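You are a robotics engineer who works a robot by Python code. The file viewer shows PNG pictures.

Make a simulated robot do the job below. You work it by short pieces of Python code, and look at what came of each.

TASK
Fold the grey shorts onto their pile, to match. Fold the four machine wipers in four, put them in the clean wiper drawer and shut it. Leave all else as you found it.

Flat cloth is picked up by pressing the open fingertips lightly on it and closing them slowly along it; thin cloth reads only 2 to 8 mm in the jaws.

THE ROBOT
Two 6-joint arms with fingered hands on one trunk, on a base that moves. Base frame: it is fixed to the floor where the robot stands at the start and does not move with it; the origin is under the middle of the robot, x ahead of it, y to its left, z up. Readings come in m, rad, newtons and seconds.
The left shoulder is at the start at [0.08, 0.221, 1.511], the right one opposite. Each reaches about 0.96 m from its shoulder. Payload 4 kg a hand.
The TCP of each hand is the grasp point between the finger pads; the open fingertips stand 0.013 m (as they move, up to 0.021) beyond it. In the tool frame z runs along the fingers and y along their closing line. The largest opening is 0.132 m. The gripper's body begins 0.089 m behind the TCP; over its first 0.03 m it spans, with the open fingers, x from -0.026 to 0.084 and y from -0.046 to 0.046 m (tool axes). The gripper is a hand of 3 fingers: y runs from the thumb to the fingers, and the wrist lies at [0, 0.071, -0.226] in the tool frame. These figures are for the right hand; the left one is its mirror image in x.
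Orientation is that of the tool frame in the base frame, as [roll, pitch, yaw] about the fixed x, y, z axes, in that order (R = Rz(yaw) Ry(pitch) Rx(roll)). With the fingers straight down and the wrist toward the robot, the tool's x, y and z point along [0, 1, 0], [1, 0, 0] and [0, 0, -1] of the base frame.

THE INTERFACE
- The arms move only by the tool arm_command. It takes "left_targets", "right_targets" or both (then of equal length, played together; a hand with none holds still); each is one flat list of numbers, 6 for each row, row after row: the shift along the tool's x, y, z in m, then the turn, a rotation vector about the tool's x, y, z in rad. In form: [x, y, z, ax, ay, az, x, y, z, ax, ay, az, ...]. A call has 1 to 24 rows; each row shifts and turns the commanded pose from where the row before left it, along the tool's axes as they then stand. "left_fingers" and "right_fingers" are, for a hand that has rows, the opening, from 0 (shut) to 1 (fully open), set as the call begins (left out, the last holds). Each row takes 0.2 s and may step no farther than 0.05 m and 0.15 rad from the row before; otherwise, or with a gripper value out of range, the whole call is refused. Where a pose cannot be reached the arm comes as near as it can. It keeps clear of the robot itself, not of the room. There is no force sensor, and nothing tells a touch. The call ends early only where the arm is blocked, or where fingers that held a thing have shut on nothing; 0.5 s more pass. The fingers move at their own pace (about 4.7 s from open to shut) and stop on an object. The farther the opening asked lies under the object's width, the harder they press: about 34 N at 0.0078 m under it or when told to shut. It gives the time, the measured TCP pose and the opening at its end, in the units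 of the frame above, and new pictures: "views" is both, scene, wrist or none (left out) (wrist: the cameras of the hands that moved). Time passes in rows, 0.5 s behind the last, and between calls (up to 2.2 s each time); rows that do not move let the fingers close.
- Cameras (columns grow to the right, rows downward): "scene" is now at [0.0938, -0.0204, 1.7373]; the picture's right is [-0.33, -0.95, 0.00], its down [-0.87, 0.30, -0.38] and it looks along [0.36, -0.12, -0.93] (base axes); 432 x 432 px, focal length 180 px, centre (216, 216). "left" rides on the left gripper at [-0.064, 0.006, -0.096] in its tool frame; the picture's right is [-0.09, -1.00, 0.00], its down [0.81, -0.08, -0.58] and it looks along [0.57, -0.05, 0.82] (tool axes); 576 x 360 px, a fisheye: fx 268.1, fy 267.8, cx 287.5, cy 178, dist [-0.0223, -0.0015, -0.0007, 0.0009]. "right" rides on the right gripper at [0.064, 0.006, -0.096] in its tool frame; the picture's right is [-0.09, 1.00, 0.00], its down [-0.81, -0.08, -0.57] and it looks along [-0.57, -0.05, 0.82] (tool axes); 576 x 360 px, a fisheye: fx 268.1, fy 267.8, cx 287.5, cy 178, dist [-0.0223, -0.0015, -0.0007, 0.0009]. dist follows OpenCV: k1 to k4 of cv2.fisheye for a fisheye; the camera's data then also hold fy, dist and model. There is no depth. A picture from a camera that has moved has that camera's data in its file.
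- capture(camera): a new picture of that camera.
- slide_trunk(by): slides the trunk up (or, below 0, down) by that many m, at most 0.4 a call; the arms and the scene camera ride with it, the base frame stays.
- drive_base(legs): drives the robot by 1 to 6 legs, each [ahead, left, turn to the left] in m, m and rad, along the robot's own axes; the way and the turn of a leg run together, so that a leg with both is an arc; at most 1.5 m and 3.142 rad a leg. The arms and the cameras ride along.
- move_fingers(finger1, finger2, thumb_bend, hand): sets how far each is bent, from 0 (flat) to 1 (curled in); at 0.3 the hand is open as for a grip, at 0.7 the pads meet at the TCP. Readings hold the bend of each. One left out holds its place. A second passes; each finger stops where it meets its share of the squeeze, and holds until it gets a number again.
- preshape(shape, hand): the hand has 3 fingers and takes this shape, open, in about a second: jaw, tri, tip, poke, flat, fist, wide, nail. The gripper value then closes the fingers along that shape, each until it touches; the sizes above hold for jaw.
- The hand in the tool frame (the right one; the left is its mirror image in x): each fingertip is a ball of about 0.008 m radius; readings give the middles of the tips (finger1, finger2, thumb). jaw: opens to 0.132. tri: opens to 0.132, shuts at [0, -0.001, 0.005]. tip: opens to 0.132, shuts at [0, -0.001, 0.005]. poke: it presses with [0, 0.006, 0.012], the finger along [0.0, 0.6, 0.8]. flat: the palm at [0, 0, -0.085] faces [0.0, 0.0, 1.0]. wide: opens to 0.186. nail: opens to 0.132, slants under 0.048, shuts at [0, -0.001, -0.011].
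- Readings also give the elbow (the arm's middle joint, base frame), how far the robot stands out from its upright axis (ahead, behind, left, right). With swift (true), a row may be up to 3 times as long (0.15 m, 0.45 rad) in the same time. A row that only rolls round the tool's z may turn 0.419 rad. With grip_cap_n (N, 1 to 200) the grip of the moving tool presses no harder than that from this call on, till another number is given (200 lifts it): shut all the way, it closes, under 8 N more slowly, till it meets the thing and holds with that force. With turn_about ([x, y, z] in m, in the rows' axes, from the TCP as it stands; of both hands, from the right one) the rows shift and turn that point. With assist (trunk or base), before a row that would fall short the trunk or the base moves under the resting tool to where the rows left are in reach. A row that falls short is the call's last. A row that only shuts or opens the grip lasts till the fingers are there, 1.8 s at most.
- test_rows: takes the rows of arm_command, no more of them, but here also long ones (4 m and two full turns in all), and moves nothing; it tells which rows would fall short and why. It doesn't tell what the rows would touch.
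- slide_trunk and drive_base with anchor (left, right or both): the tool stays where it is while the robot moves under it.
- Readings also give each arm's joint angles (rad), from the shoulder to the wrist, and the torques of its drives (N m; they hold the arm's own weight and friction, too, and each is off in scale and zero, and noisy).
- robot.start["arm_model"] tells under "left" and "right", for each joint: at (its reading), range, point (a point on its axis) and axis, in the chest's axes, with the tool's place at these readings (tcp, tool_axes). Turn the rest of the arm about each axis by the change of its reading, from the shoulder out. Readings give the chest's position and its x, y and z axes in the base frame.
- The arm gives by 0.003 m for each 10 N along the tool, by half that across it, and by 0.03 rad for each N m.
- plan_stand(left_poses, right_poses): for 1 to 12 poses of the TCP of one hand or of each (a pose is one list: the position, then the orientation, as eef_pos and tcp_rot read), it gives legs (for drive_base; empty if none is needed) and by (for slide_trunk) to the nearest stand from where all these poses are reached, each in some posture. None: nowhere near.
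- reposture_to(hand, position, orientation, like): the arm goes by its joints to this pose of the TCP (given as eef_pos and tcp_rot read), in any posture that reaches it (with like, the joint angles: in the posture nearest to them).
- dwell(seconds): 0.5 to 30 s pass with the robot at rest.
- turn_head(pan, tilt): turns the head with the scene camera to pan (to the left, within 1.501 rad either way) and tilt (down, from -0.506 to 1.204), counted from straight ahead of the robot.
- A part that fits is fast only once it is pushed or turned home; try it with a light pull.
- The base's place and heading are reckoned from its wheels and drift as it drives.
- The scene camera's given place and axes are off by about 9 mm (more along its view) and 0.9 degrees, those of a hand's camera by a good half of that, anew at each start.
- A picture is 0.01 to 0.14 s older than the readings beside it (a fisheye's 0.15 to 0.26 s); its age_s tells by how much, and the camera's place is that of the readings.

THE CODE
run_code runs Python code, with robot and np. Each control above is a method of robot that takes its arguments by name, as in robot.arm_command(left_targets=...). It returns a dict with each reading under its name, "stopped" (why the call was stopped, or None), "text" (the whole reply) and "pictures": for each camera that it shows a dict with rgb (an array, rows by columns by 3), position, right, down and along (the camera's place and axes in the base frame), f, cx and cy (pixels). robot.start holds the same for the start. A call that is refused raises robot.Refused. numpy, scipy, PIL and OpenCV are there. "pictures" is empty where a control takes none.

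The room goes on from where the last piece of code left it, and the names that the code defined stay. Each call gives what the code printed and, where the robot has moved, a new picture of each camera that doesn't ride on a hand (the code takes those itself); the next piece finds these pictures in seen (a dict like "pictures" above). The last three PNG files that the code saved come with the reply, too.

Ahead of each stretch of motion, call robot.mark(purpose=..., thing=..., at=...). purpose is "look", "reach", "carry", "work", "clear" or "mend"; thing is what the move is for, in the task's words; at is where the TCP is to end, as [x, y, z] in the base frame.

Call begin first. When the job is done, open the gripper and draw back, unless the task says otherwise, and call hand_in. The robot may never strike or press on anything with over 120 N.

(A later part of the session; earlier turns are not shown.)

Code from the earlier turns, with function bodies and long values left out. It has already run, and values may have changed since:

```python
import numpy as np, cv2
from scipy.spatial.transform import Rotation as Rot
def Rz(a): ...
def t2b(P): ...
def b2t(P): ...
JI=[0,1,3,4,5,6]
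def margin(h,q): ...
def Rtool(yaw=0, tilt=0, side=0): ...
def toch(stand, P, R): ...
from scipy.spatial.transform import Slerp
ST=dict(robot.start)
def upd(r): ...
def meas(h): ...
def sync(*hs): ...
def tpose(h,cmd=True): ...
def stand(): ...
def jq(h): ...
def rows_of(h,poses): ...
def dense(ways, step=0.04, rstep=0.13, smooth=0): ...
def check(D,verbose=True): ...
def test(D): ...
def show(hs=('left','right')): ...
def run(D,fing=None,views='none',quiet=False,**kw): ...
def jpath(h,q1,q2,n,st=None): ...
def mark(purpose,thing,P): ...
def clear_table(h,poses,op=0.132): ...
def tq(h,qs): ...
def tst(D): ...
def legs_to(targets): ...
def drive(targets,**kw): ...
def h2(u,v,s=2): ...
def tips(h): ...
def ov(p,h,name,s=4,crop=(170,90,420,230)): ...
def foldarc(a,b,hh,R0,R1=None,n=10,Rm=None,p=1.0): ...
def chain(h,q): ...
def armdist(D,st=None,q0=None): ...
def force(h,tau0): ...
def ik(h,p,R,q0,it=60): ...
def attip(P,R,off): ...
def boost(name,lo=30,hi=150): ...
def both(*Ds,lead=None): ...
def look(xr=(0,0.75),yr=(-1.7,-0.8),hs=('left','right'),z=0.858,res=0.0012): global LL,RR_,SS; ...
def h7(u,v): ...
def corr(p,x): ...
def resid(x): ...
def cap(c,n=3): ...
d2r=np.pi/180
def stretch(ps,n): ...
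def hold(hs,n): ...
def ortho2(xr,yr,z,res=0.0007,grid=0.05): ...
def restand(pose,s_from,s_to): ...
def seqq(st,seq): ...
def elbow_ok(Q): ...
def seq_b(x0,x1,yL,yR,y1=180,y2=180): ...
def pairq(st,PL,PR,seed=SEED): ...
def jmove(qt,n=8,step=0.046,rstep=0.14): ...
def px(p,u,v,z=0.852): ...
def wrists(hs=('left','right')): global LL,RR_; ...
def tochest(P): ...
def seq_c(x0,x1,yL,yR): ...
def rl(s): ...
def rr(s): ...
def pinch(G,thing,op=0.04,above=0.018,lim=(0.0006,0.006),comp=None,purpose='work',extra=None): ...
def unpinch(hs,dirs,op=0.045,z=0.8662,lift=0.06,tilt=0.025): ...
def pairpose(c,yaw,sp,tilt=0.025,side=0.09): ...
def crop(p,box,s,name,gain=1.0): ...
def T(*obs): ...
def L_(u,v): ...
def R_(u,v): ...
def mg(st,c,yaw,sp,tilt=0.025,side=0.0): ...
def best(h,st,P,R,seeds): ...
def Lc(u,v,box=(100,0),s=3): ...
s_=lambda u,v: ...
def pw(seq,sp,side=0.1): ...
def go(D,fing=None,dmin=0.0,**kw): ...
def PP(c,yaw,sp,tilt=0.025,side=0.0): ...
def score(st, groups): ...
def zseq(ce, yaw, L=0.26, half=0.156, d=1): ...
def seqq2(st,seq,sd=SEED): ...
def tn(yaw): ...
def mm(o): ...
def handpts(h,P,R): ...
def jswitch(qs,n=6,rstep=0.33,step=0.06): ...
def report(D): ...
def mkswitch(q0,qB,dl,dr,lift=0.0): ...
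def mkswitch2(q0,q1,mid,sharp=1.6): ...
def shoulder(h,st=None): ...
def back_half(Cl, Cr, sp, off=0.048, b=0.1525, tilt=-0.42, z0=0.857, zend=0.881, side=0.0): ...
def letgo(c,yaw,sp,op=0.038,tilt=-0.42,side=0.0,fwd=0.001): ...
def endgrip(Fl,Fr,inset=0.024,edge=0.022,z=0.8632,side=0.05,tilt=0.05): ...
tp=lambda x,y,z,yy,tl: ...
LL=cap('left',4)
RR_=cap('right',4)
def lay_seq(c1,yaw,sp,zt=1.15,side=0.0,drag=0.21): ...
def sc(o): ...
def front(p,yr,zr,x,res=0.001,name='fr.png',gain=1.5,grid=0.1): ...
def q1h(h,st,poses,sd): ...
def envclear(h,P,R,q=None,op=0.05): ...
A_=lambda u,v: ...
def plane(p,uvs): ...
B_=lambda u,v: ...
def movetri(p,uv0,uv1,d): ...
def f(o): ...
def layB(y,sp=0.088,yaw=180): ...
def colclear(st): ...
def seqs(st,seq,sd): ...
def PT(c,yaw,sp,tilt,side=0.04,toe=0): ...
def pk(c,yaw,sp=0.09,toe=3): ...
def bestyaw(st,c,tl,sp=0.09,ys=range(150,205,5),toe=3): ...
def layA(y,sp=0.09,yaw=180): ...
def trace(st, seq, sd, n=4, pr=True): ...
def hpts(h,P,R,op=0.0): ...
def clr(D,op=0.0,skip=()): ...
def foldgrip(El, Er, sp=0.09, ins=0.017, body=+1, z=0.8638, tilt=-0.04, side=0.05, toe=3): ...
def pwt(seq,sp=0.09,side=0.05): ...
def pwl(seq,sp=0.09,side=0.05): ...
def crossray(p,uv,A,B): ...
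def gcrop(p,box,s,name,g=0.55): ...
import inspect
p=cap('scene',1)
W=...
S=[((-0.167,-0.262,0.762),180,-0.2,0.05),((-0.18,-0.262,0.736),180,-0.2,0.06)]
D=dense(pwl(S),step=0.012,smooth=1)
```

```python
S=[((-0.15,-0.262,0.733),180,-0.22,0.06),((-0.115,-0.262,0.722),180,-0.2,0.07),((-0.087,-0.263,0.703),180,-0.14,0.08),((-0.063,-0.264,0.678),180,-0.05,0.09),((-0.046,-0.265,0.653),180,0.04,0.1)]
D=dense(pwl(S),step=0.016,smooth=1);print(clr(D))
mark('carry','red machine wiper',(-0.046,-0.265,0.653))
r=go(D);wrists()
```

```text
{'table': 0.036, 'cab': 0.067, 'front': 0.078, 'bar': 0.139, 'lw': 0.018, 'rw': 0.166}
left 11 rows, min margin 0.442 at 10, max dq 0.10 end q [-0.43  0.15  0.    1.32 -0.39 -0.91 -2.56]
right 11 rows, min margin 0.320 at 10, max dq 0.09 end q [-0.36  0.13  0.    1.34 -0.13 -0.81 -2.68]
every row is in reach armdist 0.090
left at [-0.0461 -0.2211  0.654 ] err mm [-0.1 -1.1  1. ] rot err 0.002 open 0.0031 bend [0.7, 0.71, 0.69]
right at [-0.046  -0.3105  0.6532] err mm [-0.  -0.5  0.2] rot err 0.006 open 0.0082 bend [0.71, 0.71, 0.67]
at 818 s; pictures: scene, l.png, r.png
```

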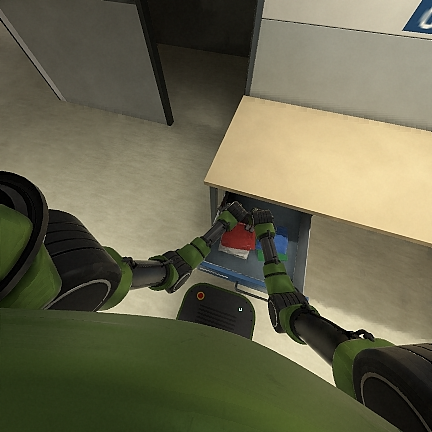

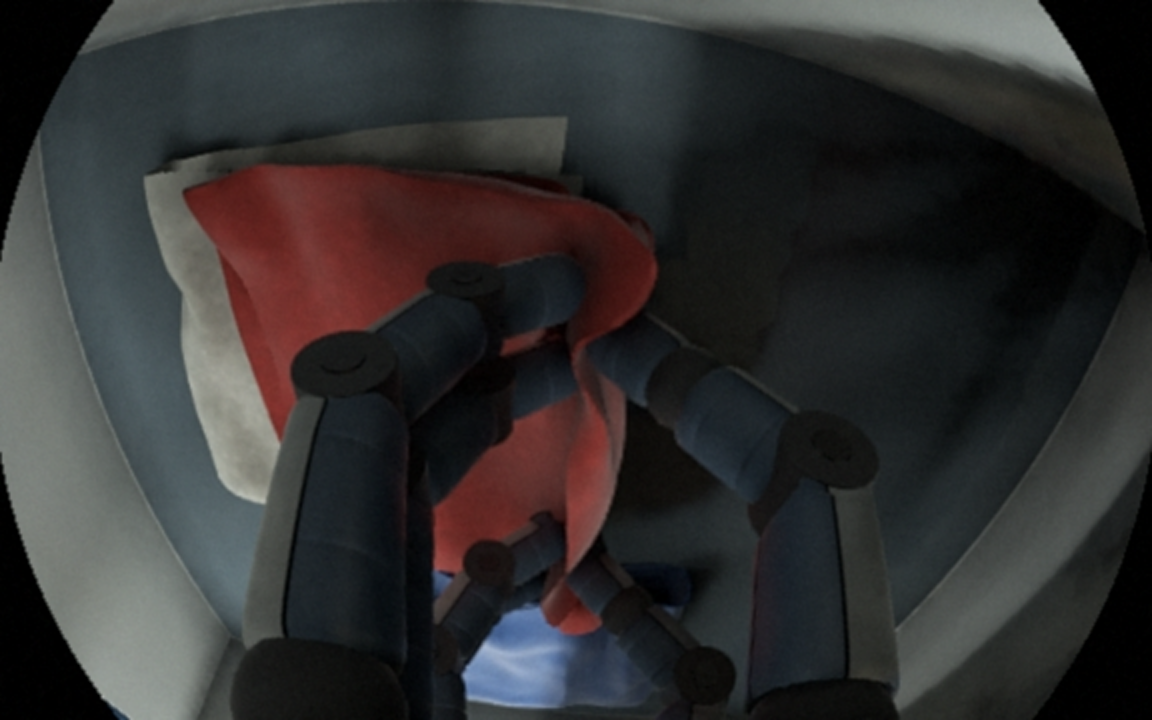

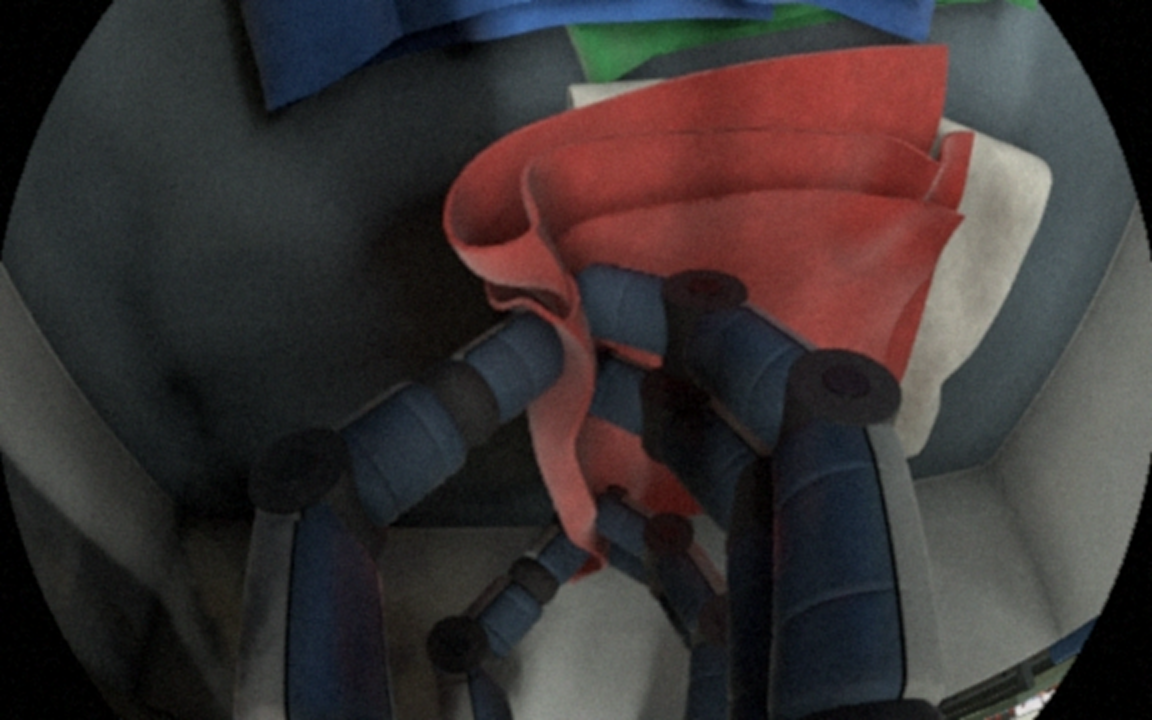

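```python
S=[((-0.046+0.003*(i+1),-0.266,0.653-0.003*min(1,(i+1)/3)),180,0.04-0.24*(i+1)/7,0.1) for i in range(7)]
S+=[((-0.016,-0.266,0.649),180,-0.28,0.1),((-0.007,-0.266,0.649),180,-0.35,0.1),((0.001,-0.266,0.65),180,-0.4,0.1)]
S+=[((-0.001,-0.266,0.665),180,-0.42,0.1),((-0.022,-0.267,0.69),180,-0.4,0.09),((-0.055,-0.27,0.725),180,-0.33,0.07),((-0.09,-0.275,0.76),180,-0.26,0.05)]
D=pwl(S);print(clr(D,0.038))
mark('clear','red machine wiper',(-0.09,-0.275,0.76))
cl=clr(D,0.038)
if min(cl.values())>0.008:
    r=go(D,fing={'left':0.038,'right':0.038});wrists();ortho2((-0.28,0.08),(-0.58,-0.12),0.626,res=0.0008)
```

```text
{'table': 0.032, 'cab': 0.025, 'front': 0.112, 'bar': 0.181, 'lw': 0.013, 'rw': 0.163}
left 14 rows, min margin 0.471 at 0, max dq 0.20 end q [-0.57 -0.12  0.    1.86 -0.59 -0.96 -2.41]
right 14 rows, min margin 0.331 at 0, max dq 0.20 end q [-0.48 -0.16  0.    1.89 -0.4  -0.84 -2.53]
every row is in reach armdist 0.090
left at [-0.0905 -0.2302  0.7598] err mm [-0.5 -0.2 -0.2] rot err 0.005 open 0.0391 bend [0.58, 0.59, 0.58]
right at [-0.0899 -0.3206  0.759 ] err mm [ 0.1 -0.6 -1. ] rot err 0.002 open 0.0394 bend [0.58, 0.58, 0.58]
at 822 s; pictures: scene, l.png, r.png, o2.png
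```

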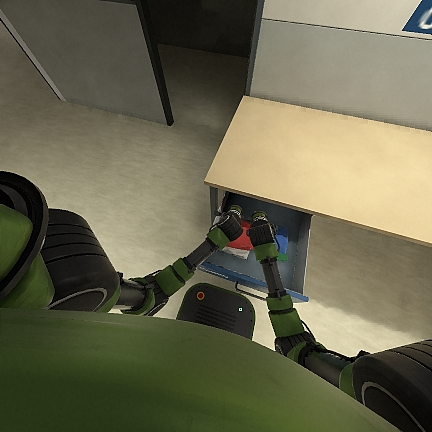

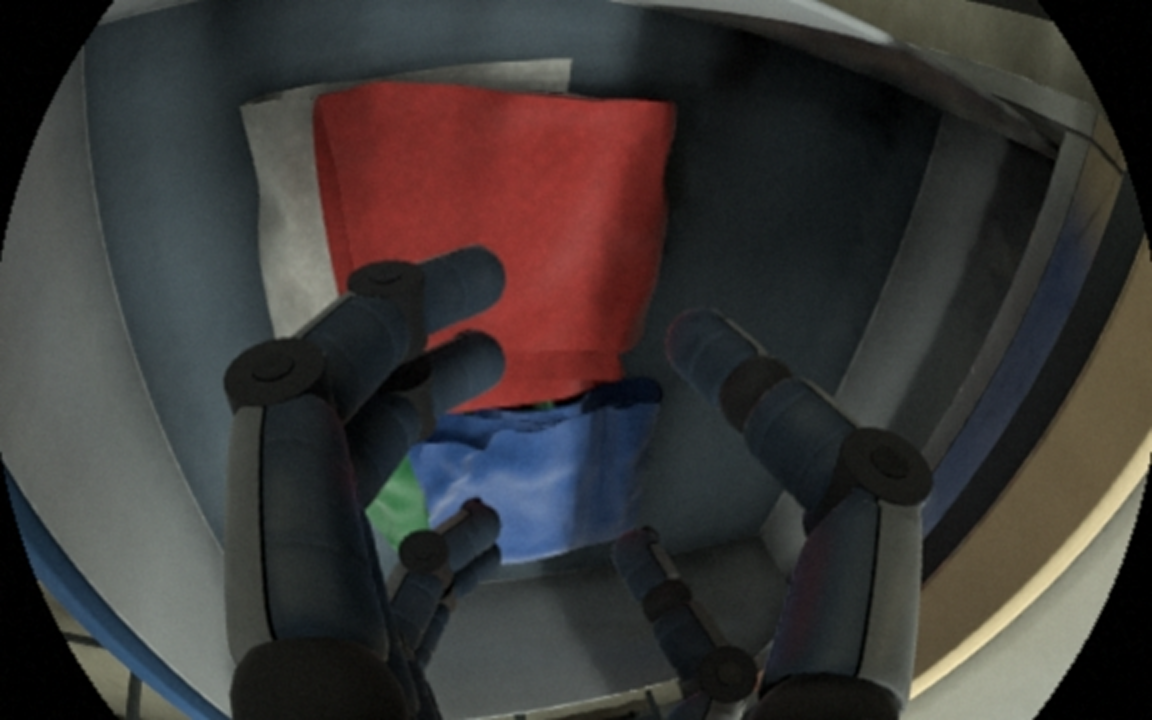

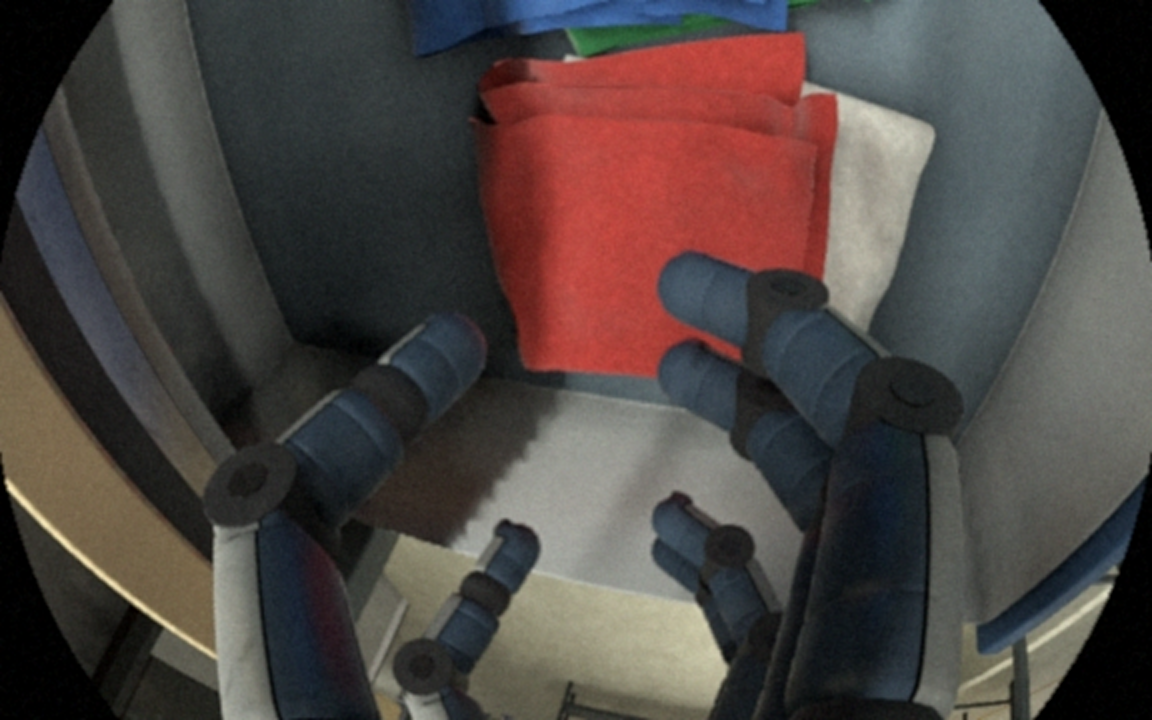

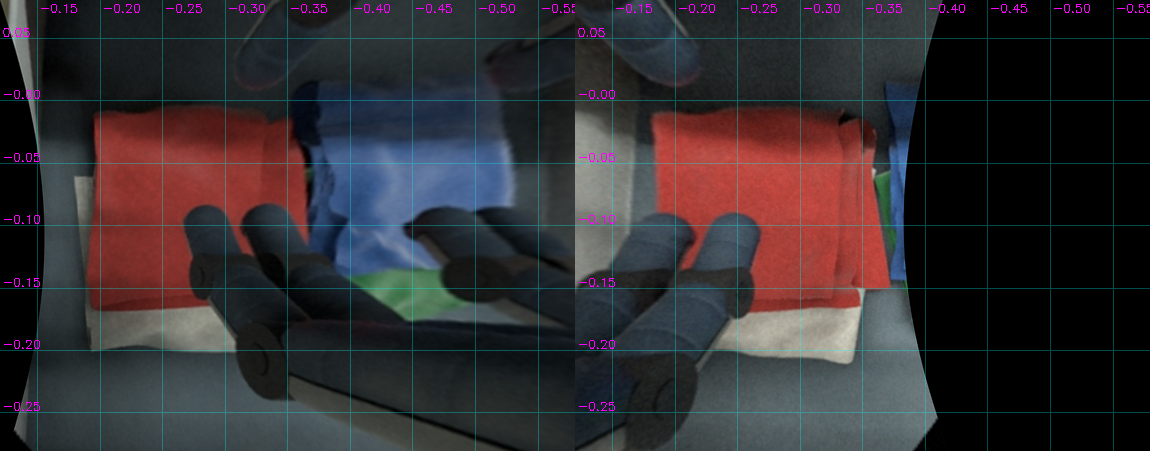

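```python
qr=np.array(jq('right'));print(qr, jq('left'))
def tr1(h,st,seq,q,n=6):
    prev=None
    for ps in seq:
        path=stretch([prev,ps],n+1)[1:] if prev else [ps];m=9;dq=0
        for P,R in path:
            q2,e=ik(h,*toch(st,P,R),q,80);dq=max(dq,np.abs(q2-q).max() if prev else 0);q=q2;m=min(m,margin(h,q) if e<1.5e-3 else -e)
        print('  ',np.round(ps[0],3),'m %.2f dq %.2f'%(m,dq),q[JI].round(2));prev=ps
    return q
for st in [(-0.72,-0.263,-0.02,1.317),(-0.72,-0.263,-0.02,1.25)]:
  for tl in (-1.05,):
    print(st,tl)
    seq=[restand(tpose('right'),stand(),st),(np.array([-0.30,-0.40,0.80]),Rtool(np.pi,-0.5)),(np.array([-0.38,-0.44,0.78]),Rtool(np.pi,-0.8)),(np.array([-0.36,-0.44,0.715]),Rtool(np.pi,tl)),(np.array([-0.15,-0.444,0.715]),Rtool(np.pi,tl)),(np.array([0.075,-0.448,0.715]),Rtool(np.pi,tl))]
    tr1('right',st,seq,qr)
p=cap('scene',1);gcrop(p,(180,170,330,320),6,'c.png',g=0.8)
```

```text
[-0.49  -0.152  0.     1.885 -0.412 -0.846 -2.52 ] [-0.557 -0.131  0.     1.868 -0.585 -0.949 -2.412]
(-0.72, -0.263, -0.02, 1.317) -1.05
   [-0.229 -0.32   0.76 ] m 0.47 dq 0.00 [-0.48 -0.16  1.89 -0.4  -0.84 -2.53]
   [-0.3 -0.4  0.8] m 0.40 dq 0.08 [-0.48 -0.51  2.17 -0.75 -0.64 -2.32]
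   [-0.38 -0.44  0.78] m 0.35 dq 0.23 [-0.73 -0.8   2.05 -1.82 -0.74 -1.18]
   [-0.36  -0.44   0.715] m 0.37 dq 0.10 [-0.73 -0.63  1.59 -2.29 -1.03 -0.68]
   [-0.15  -0.444  0.715] m -0.00 dq 0.24 [-0.18 -0.18  1.32 -2.86 -0.62 -0.25]
   [ 0.075 -0.448  0.715] m -0.06 dq 0.29 [-0.1   0.62  0.22 -2.86 -0.88 -0.08]
(-0.72, -0.263, -0.02, 1.25) -1.05
   [-0.229 -0.32   0.693] m 0.47 dq 0.00 [-0.48 -0.16  1.89 -0.4  -0.84 -2.53]
   [-0.3 -0.4  0.8] m 0.21 dq 0.09 [-0.48 -0.5   2.36 -0.61 -0.8  -2.51]
   [-0.38 -0.44  0.78] m 0.21 dq 0.22 [-0.73 -0.87  2.28 -1.65 -0.71 -1.41]
   [-0.36  -0.44   0.715] m 0.30 dq 0.12 [-0.73 -0.74  1.86 -2.21 -0.93 -0.83]
   [-0.15  -0.444  0.715] m 0.10 dq 0.24 [-0.18 -0.26  1.61 -2.76 -0.43 -0.37]
   [ 0.075 -0.448  0.715] m -0.04 dq 0.21 [-0.1   0.4   0.81 -2.86 -0.54 -0.15]
at 822 s; pictures: c.png
```

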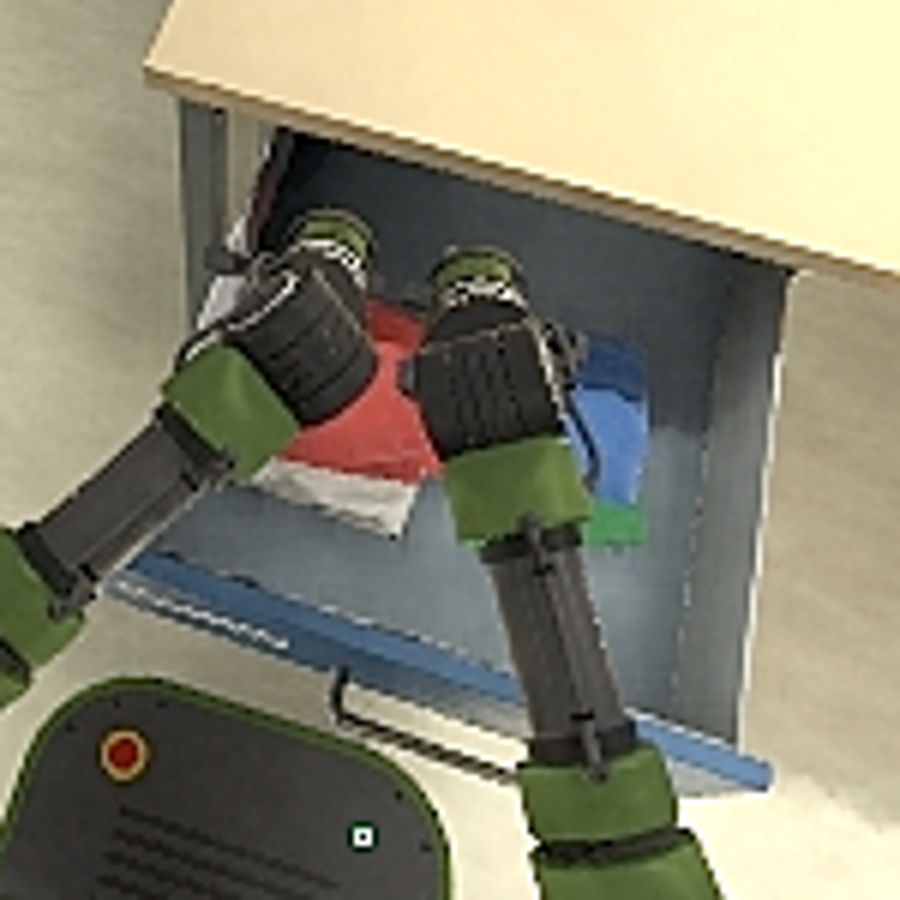

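```python
def Rpush(tl,roll):
    # fingers point ahead, tl from straight down; roll about tool z (0: finger pair on top)
    return Rtool(0,tl)@Rot.from_rotvec([0,0,roll]).as_matrix()
def tr1(h,st,seq,q,n=6,pr=True):
    prev=None;M=9;DQ=0
    for ps in seq:
        path=stretch([prev,ps],n+1)[1:] if prev else [ps];m=9;dq=0
        for P,R in path:
            q2,e=ik(h,*toch(st,P,R),q,80);dq=max(dq,np.abs(q2-q).max() if prev else 0);q=q2;m=min(m,margin(h,q) if e<1.5e-3 else -e)
        if pr: print('  ',np.round(ps[0],3),'m %.2f dq %.2f'%(m,dq),q[JI].round(2))
        prev=ps;M=min(M,m);DQ=max(DQ,dq)
    return M,DQ,q
R0=tpose('right')[1]
for sx,ch in [(-0.68,1.317),(-0.68,1.24),(-0.64,1.27),(-0.72,1.2)]:
  st=(sx,-0.263,-0.02,ch)
  for tl,roll in [(1.05,np.pi/2),(1.05,-np.pi/2),(1.15,0.0),(1.05,np.pi)]:
    for sg in ((1,-1) if roll==0 else (1,)):
      Rp=Rpush(tl,roll);mid=Rpush(0.6,sg*np.pi/2) if roll==0 else Slerp([0,1],Rot.from_matrix([R0,Rp]))(0.5).as_matrix()
      seq=[(np.array([-0.2,-0.34,0.80]),R0),(np.array([-0.33,-0.42,0.81]),mid),(np.array([-0.37,-0.44,0.715]),Rp),(np.array([-0.15,-0.444,0.715]),Rp),(np.array([0.08,-0.448,0.715]),Rp)]
      M,DQ,q=tr1('right',st,seq,qr,8,False);print(sx,ch,tl,round(roll,2),sg,'M %.2f DQ %.2f'%(M,DQ),q[JI].round(2))
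```

```text
-0.68 1.317 1.05 1.57 1 M -0.06 DQ 0.96 [ 0.05  0.42  0.77 -1.75  0.77 -2.94]
-0.68 1.317 1.05 -1.57 1 M 0.19 DQ 0.22 [-0.24  0.46  0.69 -1.39 -0.9  -0.12]
-0.68 1.317 1.15 0.0 1 M -0.52 DQ 0.52 [-1.87 -1.08  1.42 -1.18 -0.92 -3.  ]
-0.68 1.317 1.15 0.0 -1 M 0.19 DQ 0.29 [-0.09  0.41  0.92 -0.04 -0.88  0.09]
-0.68 1.317 1.05 3.14 1 M -0.05 DQ 0.54 [-0.11  0.46  0.48 -2.86 -0.81 -0.1 ]
-0.68 1.24 1.05 1.57 1 M -0.08 DQ 1.07 [ 0.05  0.31  1.16 -2.01  0.86 -2.56]
-0.68 1.24 1.05 -1.57 1 M 0.08 DQ 0.22 [-0.24  0.35  1.11 -1.17 -0.99 -0.49]
-0.68 1.24 1.15 0.0 1 M -0.52 DQ 0.40 [-1.87 -1.15  1.61 -1.21 -0.98 -3.  ]
-0.68 1.24 1.15 0.0 -1 M 0.05 DQ 0.25 [-0.09  0.35  1.24 -0.04 -1.14  0.08]
-0.68 1.24 1.05 3.14 1 M -0.02 DQ 0.54 [-0.1   0.26  1.06 -2.86 -0.44 -0.19]
-0.64 1.27 1.05 1.57 1 M -0.07 DQ 1.23 [ 0.05  0.21  1.22 -1.97  0.85 -2.62]
-0.64 1.27 1.05 -1.57 1 M -0.05 DQ 0.24 [-0.26  0.25  1.17 -1.2  -0.99 -0.43]
-0.64 1.27 1.15 0.0 1 M -0.49 DQ 0.55 [-1.87 -1.15  1.59 -1.17 -0.95 -3.  ]
-0.64 1.27 1.15 0.0 -1 M 0.01 DQ 0.44 [-0.1   0.24  1.31 -0.04 -1.1   0.09]
-0.64 1.27 1.05 3.14 1 M -0.06 DQ 0.60 [-0.11  0.17  1.09 -2.86 -0.5  -0.18]
-0.72 1.2 1.05 1.57 1 M -0.12 DQ 1.08 [ 0.04  0.42  1.12 -2.06  0.89 -2.48]
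-0.72 1.2 1.05 -1.57 1 M 0.01 DQ 0.22 [-0.22  0.46  1.07 -1.13 -1.   -0.56]
-0.72 1.2 1.15 0.0 1 M -0.55 DQ 0.41 [-1.87 -1.15  1.64 -1.25 -1.01 -3.  ]
-0.72 1.2 1.15 0.0 -1 M 0.04 DQ 0.24 [-0.09  0.47  1.17 -0.03 -1.19  0.07]
-0.72 1.2 1.05 3.14 1 M -0.02 DQ 0.26 [-0.1   0.35  1.05 -2.86 -0.36 -0.22]
at 822 s; pictures: none, as the robot has not moved
```

```python
st=(-0.68,-0.263,-0.02,1.317)
Dp={h:[restand(tpose(h),stand(),st)] for h in ('left','right')};print(clr(Dp,0.038))
mark('reach','clean wiper drawer',(-0.37,-0.43,0.713))
drive([st[:3]])
RL=tpose('left')[1];R0=tpose('right')[1];Rp=Rpush(1.15,0)
W={'right':[(np.array([-0.22,-0.35,0.81]),R0),(np.array([-0.33,-0.41,0.815]),Rpush(0.6,-np.pi/2)),(np.array([-0.375,-0.43,0.775]),Rpush(1.0,-0.5)),(np.array([-0.375,-0.43,0.713]),Rp)],
   'left':[(np.array([-0.20,-0.2,0.81]),RL),(np.array([-0.23,-0.11,0.88]),Rtool(np.pi,-0.35,0)),(np.array([-0.25,-0.06,0.90]),Rtool(np.pi,-0.4,0)),(np.array([-0.255,-0.05,0.90]),Rtool(np.pi,-0.4,0))]}
D=dense(W,step=0.035,rstep=0.14,smooth=1);print(clr(D,0.038));print(clr({'right':D['right'][-8:]},0.0));check(D);print(tst(D),armdist(D).min())
```

```text
{'table': 0.148, 'cab': 0.198, 'front': 0.045, 'bar': 0.122, 'lw': 0.087, 'rw': 0.198}
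stopped None stand [-0.682 -0.263 -0.02   1.317]
{'table': 0.153, 'cab': 0.204, 'front': 0.013, 'bar': 0.005, 'lw': 0.082, 'rw': 0.139}
{'table': 0.363, 'cab': 0.412, 'front': 0.021, 'bar': 0.023, 'lw': 0.265, 'rw': 0.152}
right 26 rows, min margin 0.156 at 13, max dq 0.20 end q [-0.83 -0.76  0.    1.99 -0.4  -0.94  1.  ]
left 26 rows, min margin -0.032 at 25, max dq 0.10 end q [-0.01 -0.47  0.    2.49 -0.04 -0.93 -3.  ]
left hand would fall short: row 20, 21, 22, 23, 24 (row 20: joint 6 at its end (1 is at the shoulder); short by 0.008 m and 0.0 rad; the last pose is in reach with the tr 0.12077676968166141
at 824 s; pictures: scene
```

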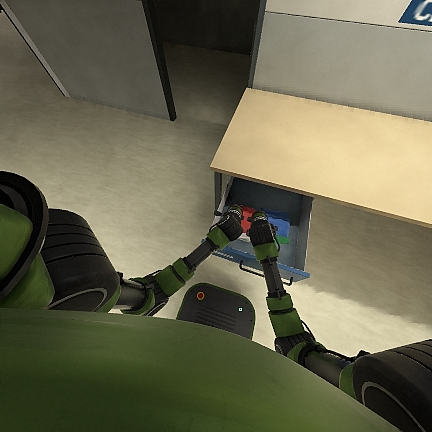

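```python
Wr=[(np.array([-0.22,-0.35,0.815]),R0),(np.array([-0.33,-0.41,0.825]),Rpush(0.6,-np.pi/2)),(np.array([-0.378,-0.43,0.78]),Rpush(1.0,-0.5)),(np.array([-0.375,-0.43,0.715]),Rp)]
for Y in (165,180,195):
    Wl=[(np.array([-0.20,-0.21,0.81]),RL),(np.array([-0.22,-0.16,0.85]),Rtool((180+Y)/2*d2r,-0.35,0)),(np.array([-0.235,-0.135,0.86]),Rtool(Y*d2r,-0.42,0)),(np.array([-0.24,-0.13,0.86]),Rtool(Y*d2r,-0.45,0))]
    D=dense({'right':Wr,'left':Wl},step=0.035,rstep=0.14,smooth=1);print(Y,clr(D,0.02));check({'left':D['left']})
```

```text
165 {'table': 0.162, 'cab': 0.212, 'front': 0.017, 'bar': 0.016, 'lw': 0.09, 'rw': 0.149}
left 26 rows, min margin -0.055 at 25, max dq 0.09 end q [-0.21 -0.46  0.    2.34  0.03 -0.74 -3.  ]
180 {'table': 0.162, 'cab': 0.212, 'front': 0.017, 'bar': 0.016, 'lw': 0.09, 'rw': 0.149}
left 26 rows, min margin 0.242 at 25, max dq 0.09 end q [-0.39 -0.43  0.    2.32 -0.51 -0.85 -2.61]
195 {'table': 0.162, 'cab': 0.212, 'front': 0.017, 'bar': 0.016, 'lw': 0.09, 'rw': 0.149}
left 26 rows, min margin 0.292 at 25, max dq 0.09 end q [-0.55 -0.36  0.    2.27 -0.85 -1.11 -2.26]
at 824 s; pictures: none, as the robot has not moved
```

```python
Y=184
Wl=[(np.array([-0.20,-0.21,0.81]),RL),(np.array([-0.22,-0.16,0.85]),Rtool((180+Y)/2*d2r,-0.35,0)),(np.array([-0.235,-0.135,0.86]),Rtool(Y*d2r,-0.42,0)),(np.array([-0.24,-0.13,0.86]),Rtool(Y*d2r,-0.45,0))]
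D=dense({'right':Wr,'left':Wl},step=0.04,rstep=0.145,smooth=1);print(len(D['right']))
r=go(D,fing={'right':0.0})
wrists(('right',))
p=cap('scene',1);gcrop(p,(180,150,340,310),6,'c.png',g=0.8)
```

```text
25
right 25 rows, min margin 0.140 at 13, max dq 0.20 end q [-0.83 -0.77  0.    2.   -0.4  -0.95  0.99]
left 25 rows, min margin 0.252 at 24, max dq 0.08 end q [-0.44 -0.42  0.    2.31 -0.62 -0.91 -2.49]
every row is in reach armdist 0.118
right at [-0.3761 -0.4302  0.7149] err mm [-1.1 -0.2 -0.1] rot err 0.002 open 0.0 bend [0.71, 0.72, 0.74]
left at [-0.2412 -0.1311  0.8605] err mm [-1.2 -1.1  0.5] rot err 0.001 open 0.0391 bend [0.58, 0.59, 0.58]
at 830 s; pictures: scene, r.png, c.png
```

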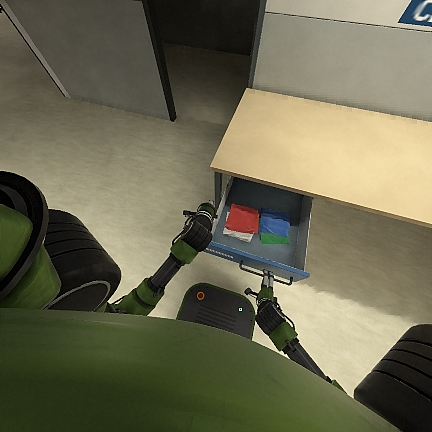

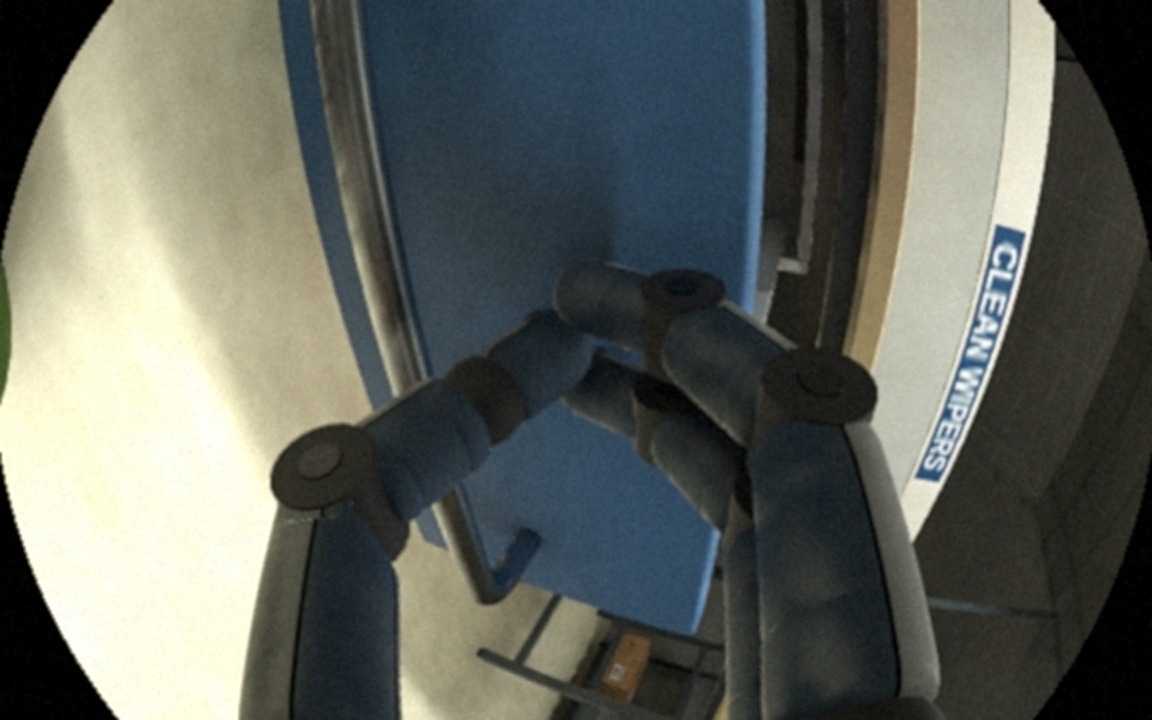

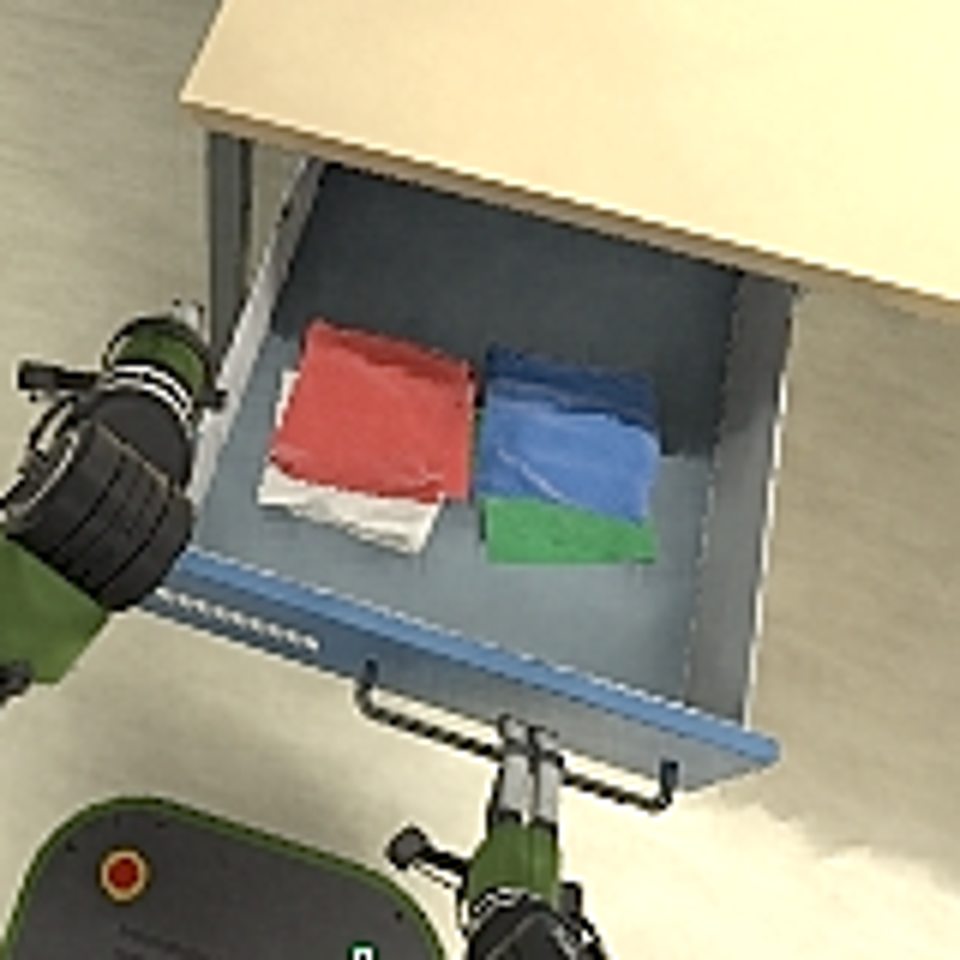

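```python
print({k:v for k,v in ST.items() if k.startswith('right') and 'tip' in k})
P0=tpose('right')[0];u=np.array([1,-0.02,0.])
steps=[0.012,0.012,0.008,0.008,0.012,0.016,0.02]+[0.024]*12+[0.018,0.012,0.008]
ds=np.cumsum(steps);print(ds[-1],P0+u*ds[-1])
D={'right':[(P0+u*d,Rp) for d in ds]}
check(D);t_=tst(D);print(t_,clr({'right':D['right'][-1:]},0.0))
if t_.startswith('every'):
    mark('work','clean wiper drawer',(0.072,-0.439,0.715))
    r=run(D)
    wrists(('right',));p=cap('scene',1);gcrop(p,(190,130,340,280),6,'c.png',g=0.7)
```

```text
{'right_fingertips': [[0.0115, 0.0066, 0.0045], [-0.012, 0.0042, 0.0042], [0.0003, -0.0047, 0.0019]]}
0.41400000000000015 [ 0.039  -0.4383  0.715 ]
right 22 rows, min margin 0.407 at 0, max dq 0.17 end q [-0.12  0.28  0.    1.12 -0.05 -0.95  0.12]
every row is in reach {'table': 0.033, 'cab': 0.025, 'front': 0.147, 'bar': 0.221, 'lw': 0.223, 'rw': 0.1}
right at [ 0.037  -0.4408  0.7146] err mm [-2.  -2.5 -0.4] rot err 0.004 open 0.0014 bend [0.72, 0.73, 0.76]
at 835 s; pictures: scene, r.png, c.png
```

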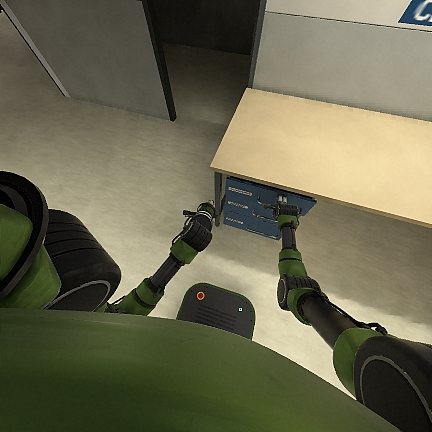

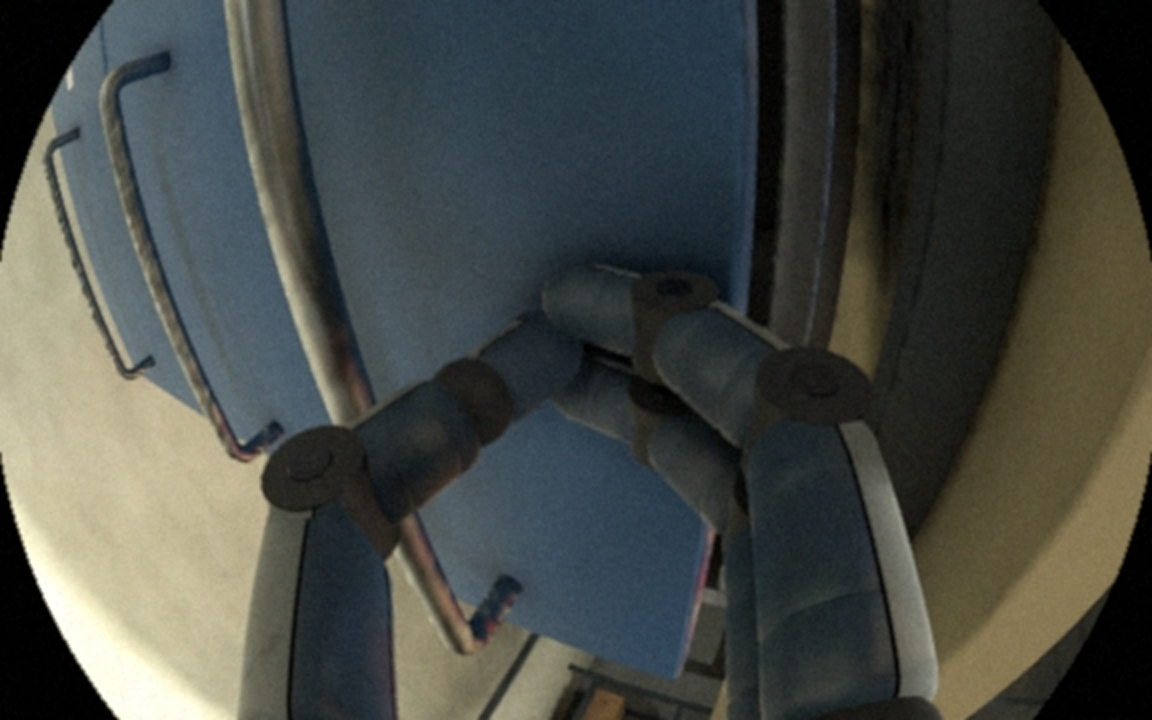

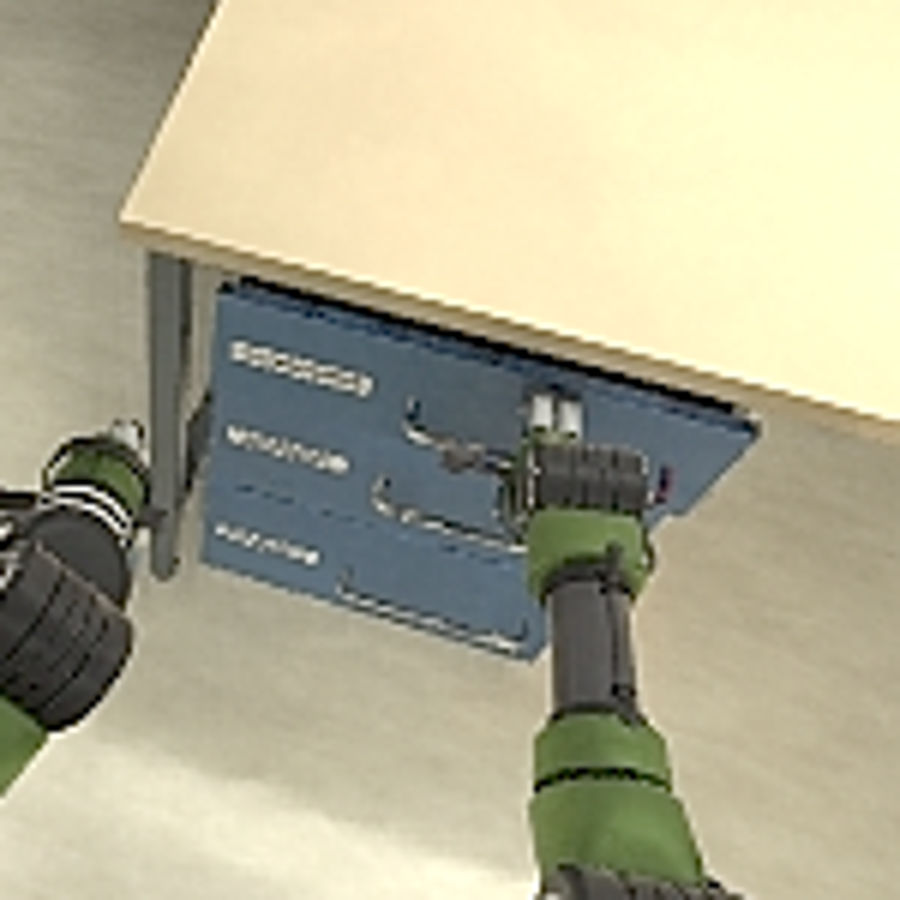

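```python
def ray_t(p,u,v):
    a=px(p,u,v,0.0);o=b2t(np.array(p['position']));d=a-o;d/=np.linalg.norm(d)
    if np.dot(t2b(o+d)-t2b(o),np.array(p['along']))<0: d=-d
    return o,d
def onk(p,u,v,k,val):
    o,d=ray_t(p,u,v);return o+d*(val-o[k])/d[k]
f=onk(RR_,510,585,0,0.051);print('top right foot',f.round(3))
print('mid right foot',onk(RR_,275,432,1,f[1]).round(3),'low',onk(RR_,150,361,1,f[1]).round(3))
print('top bar corner',onk(RR_,465,645,1,f[1]).round(3),'mid bar corner',onk(RR_,243,453,1,f[1]).round(3))
```

```text
top right foot [ 0.051 -0.601  0.657]
mid right foot [ 0.081 -0.601  0.433] low [ 0.086 -0.601  0.146]
top bar corner [ 0.013 -0.601  0.653] mid bar corner [ 0.052 -0.601  0.424]
at 835 s; pictures: none, as the robot has not moved
```

```python
def tipx():
    P,R=tpose('right',False);return max((P+R@np.array(t_))[0] for t_ in ST['right_fingertips'])+0.008
P1=tpose('right')[0];print(tipx())
D={'right':[(P1+u*d,Rp) for d in (0.007,0.015,0.023,0.029,0.034,0.038)]}
print(tst(D));r=run(D);print('tip x %.4f'%tipx(),ST['right_fingertips'])
wrists(('right',));p=cap('scene',1);gcrop(p,(190,130,340,280),6,'c.png',g=0.7)
```

```text
0.049101951660923376
every row is in reach
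right at [ 0.069  -0.4398  0.714 ] err mm [-8.  -0.8 -1. ] rot err 0.009 open 0.0014 bend [0.74, 0.75, 0.82]
tip x 0.0776 [[0.0123, -0.0004, 0.0008], [-0.012, -0.0028, 0.0016], [0.0006, 0.0018, -0.0032]]
at 837 s; pictures: scene, r.png, c.png
```

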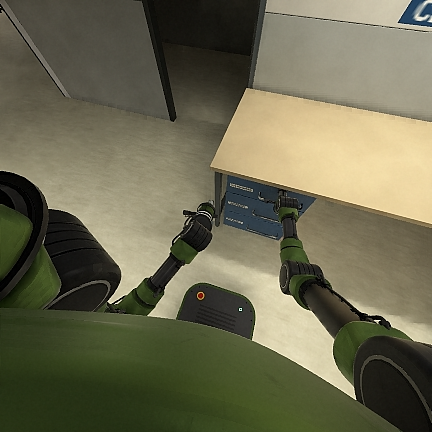

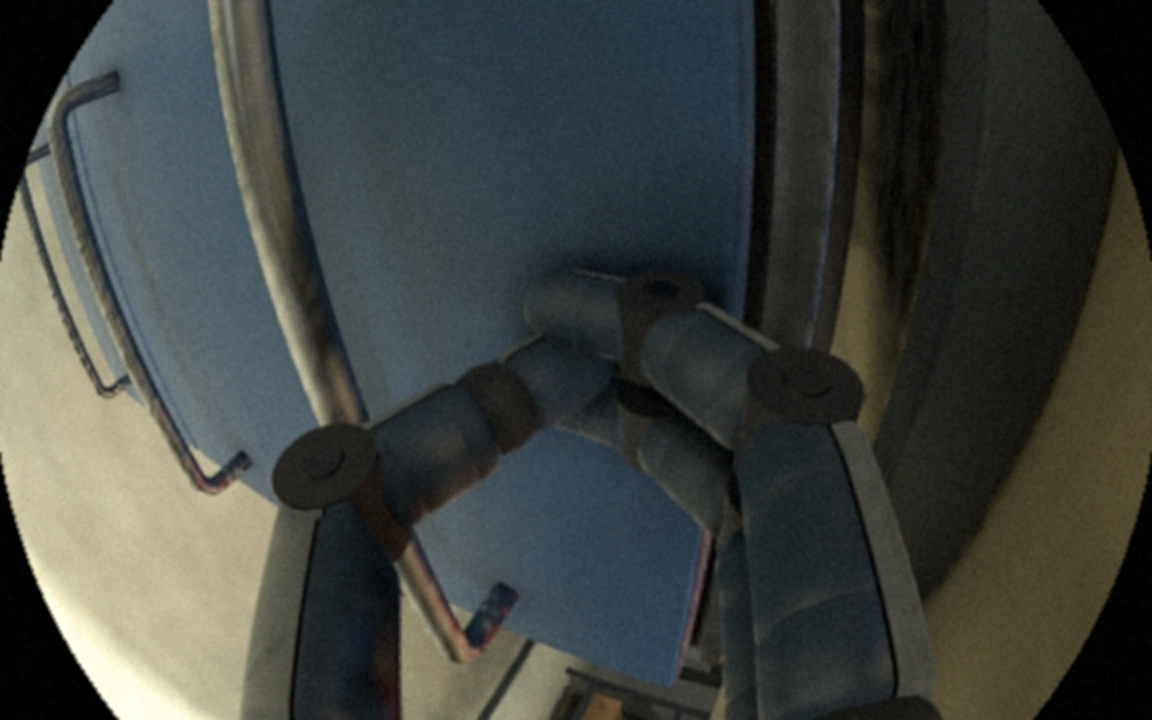

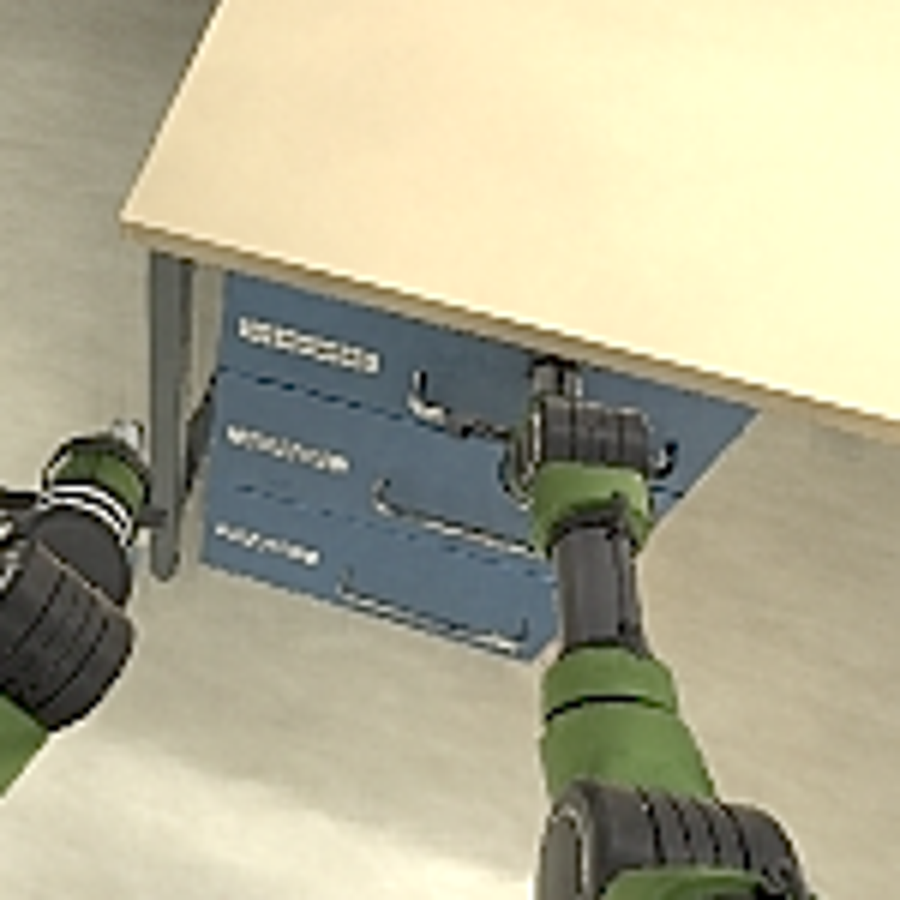

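```python
f=onk(RR_,507,590,0,0.078);print('top right foot',f.round(3))
print('mid right foot',onk(RR_,245,461,1,f[1]).round(3),'low',onk(RR_,126,382,1,f[1]).round(3))
print('top bar corner',onk(RR_,462,652,1,f[1]).round(3),'mid bar corner',onk(RR_,207,486,1,f[1]).round(3),onk(RR_,106,392,1,f[1]).round(3))
gcrop(RR_,(0,120,300,350),4,'a.png');gcrop(p,(215,170,325,250),10,'c.png',g=0.7)
```

```text
top right foot [ 0.078 -0.596  0.658]
mid right foot [ 0.076 -0.596  0.438] low [ 0.073 -0.596  0.16 ]
top bar corner [ 0.04  -0.596  0.655] mid bar corner [ 0.043 -0.596  0.427] [ 0.047 -0.596  0.142]
at 837 s; pictures: a.png, c.png
```

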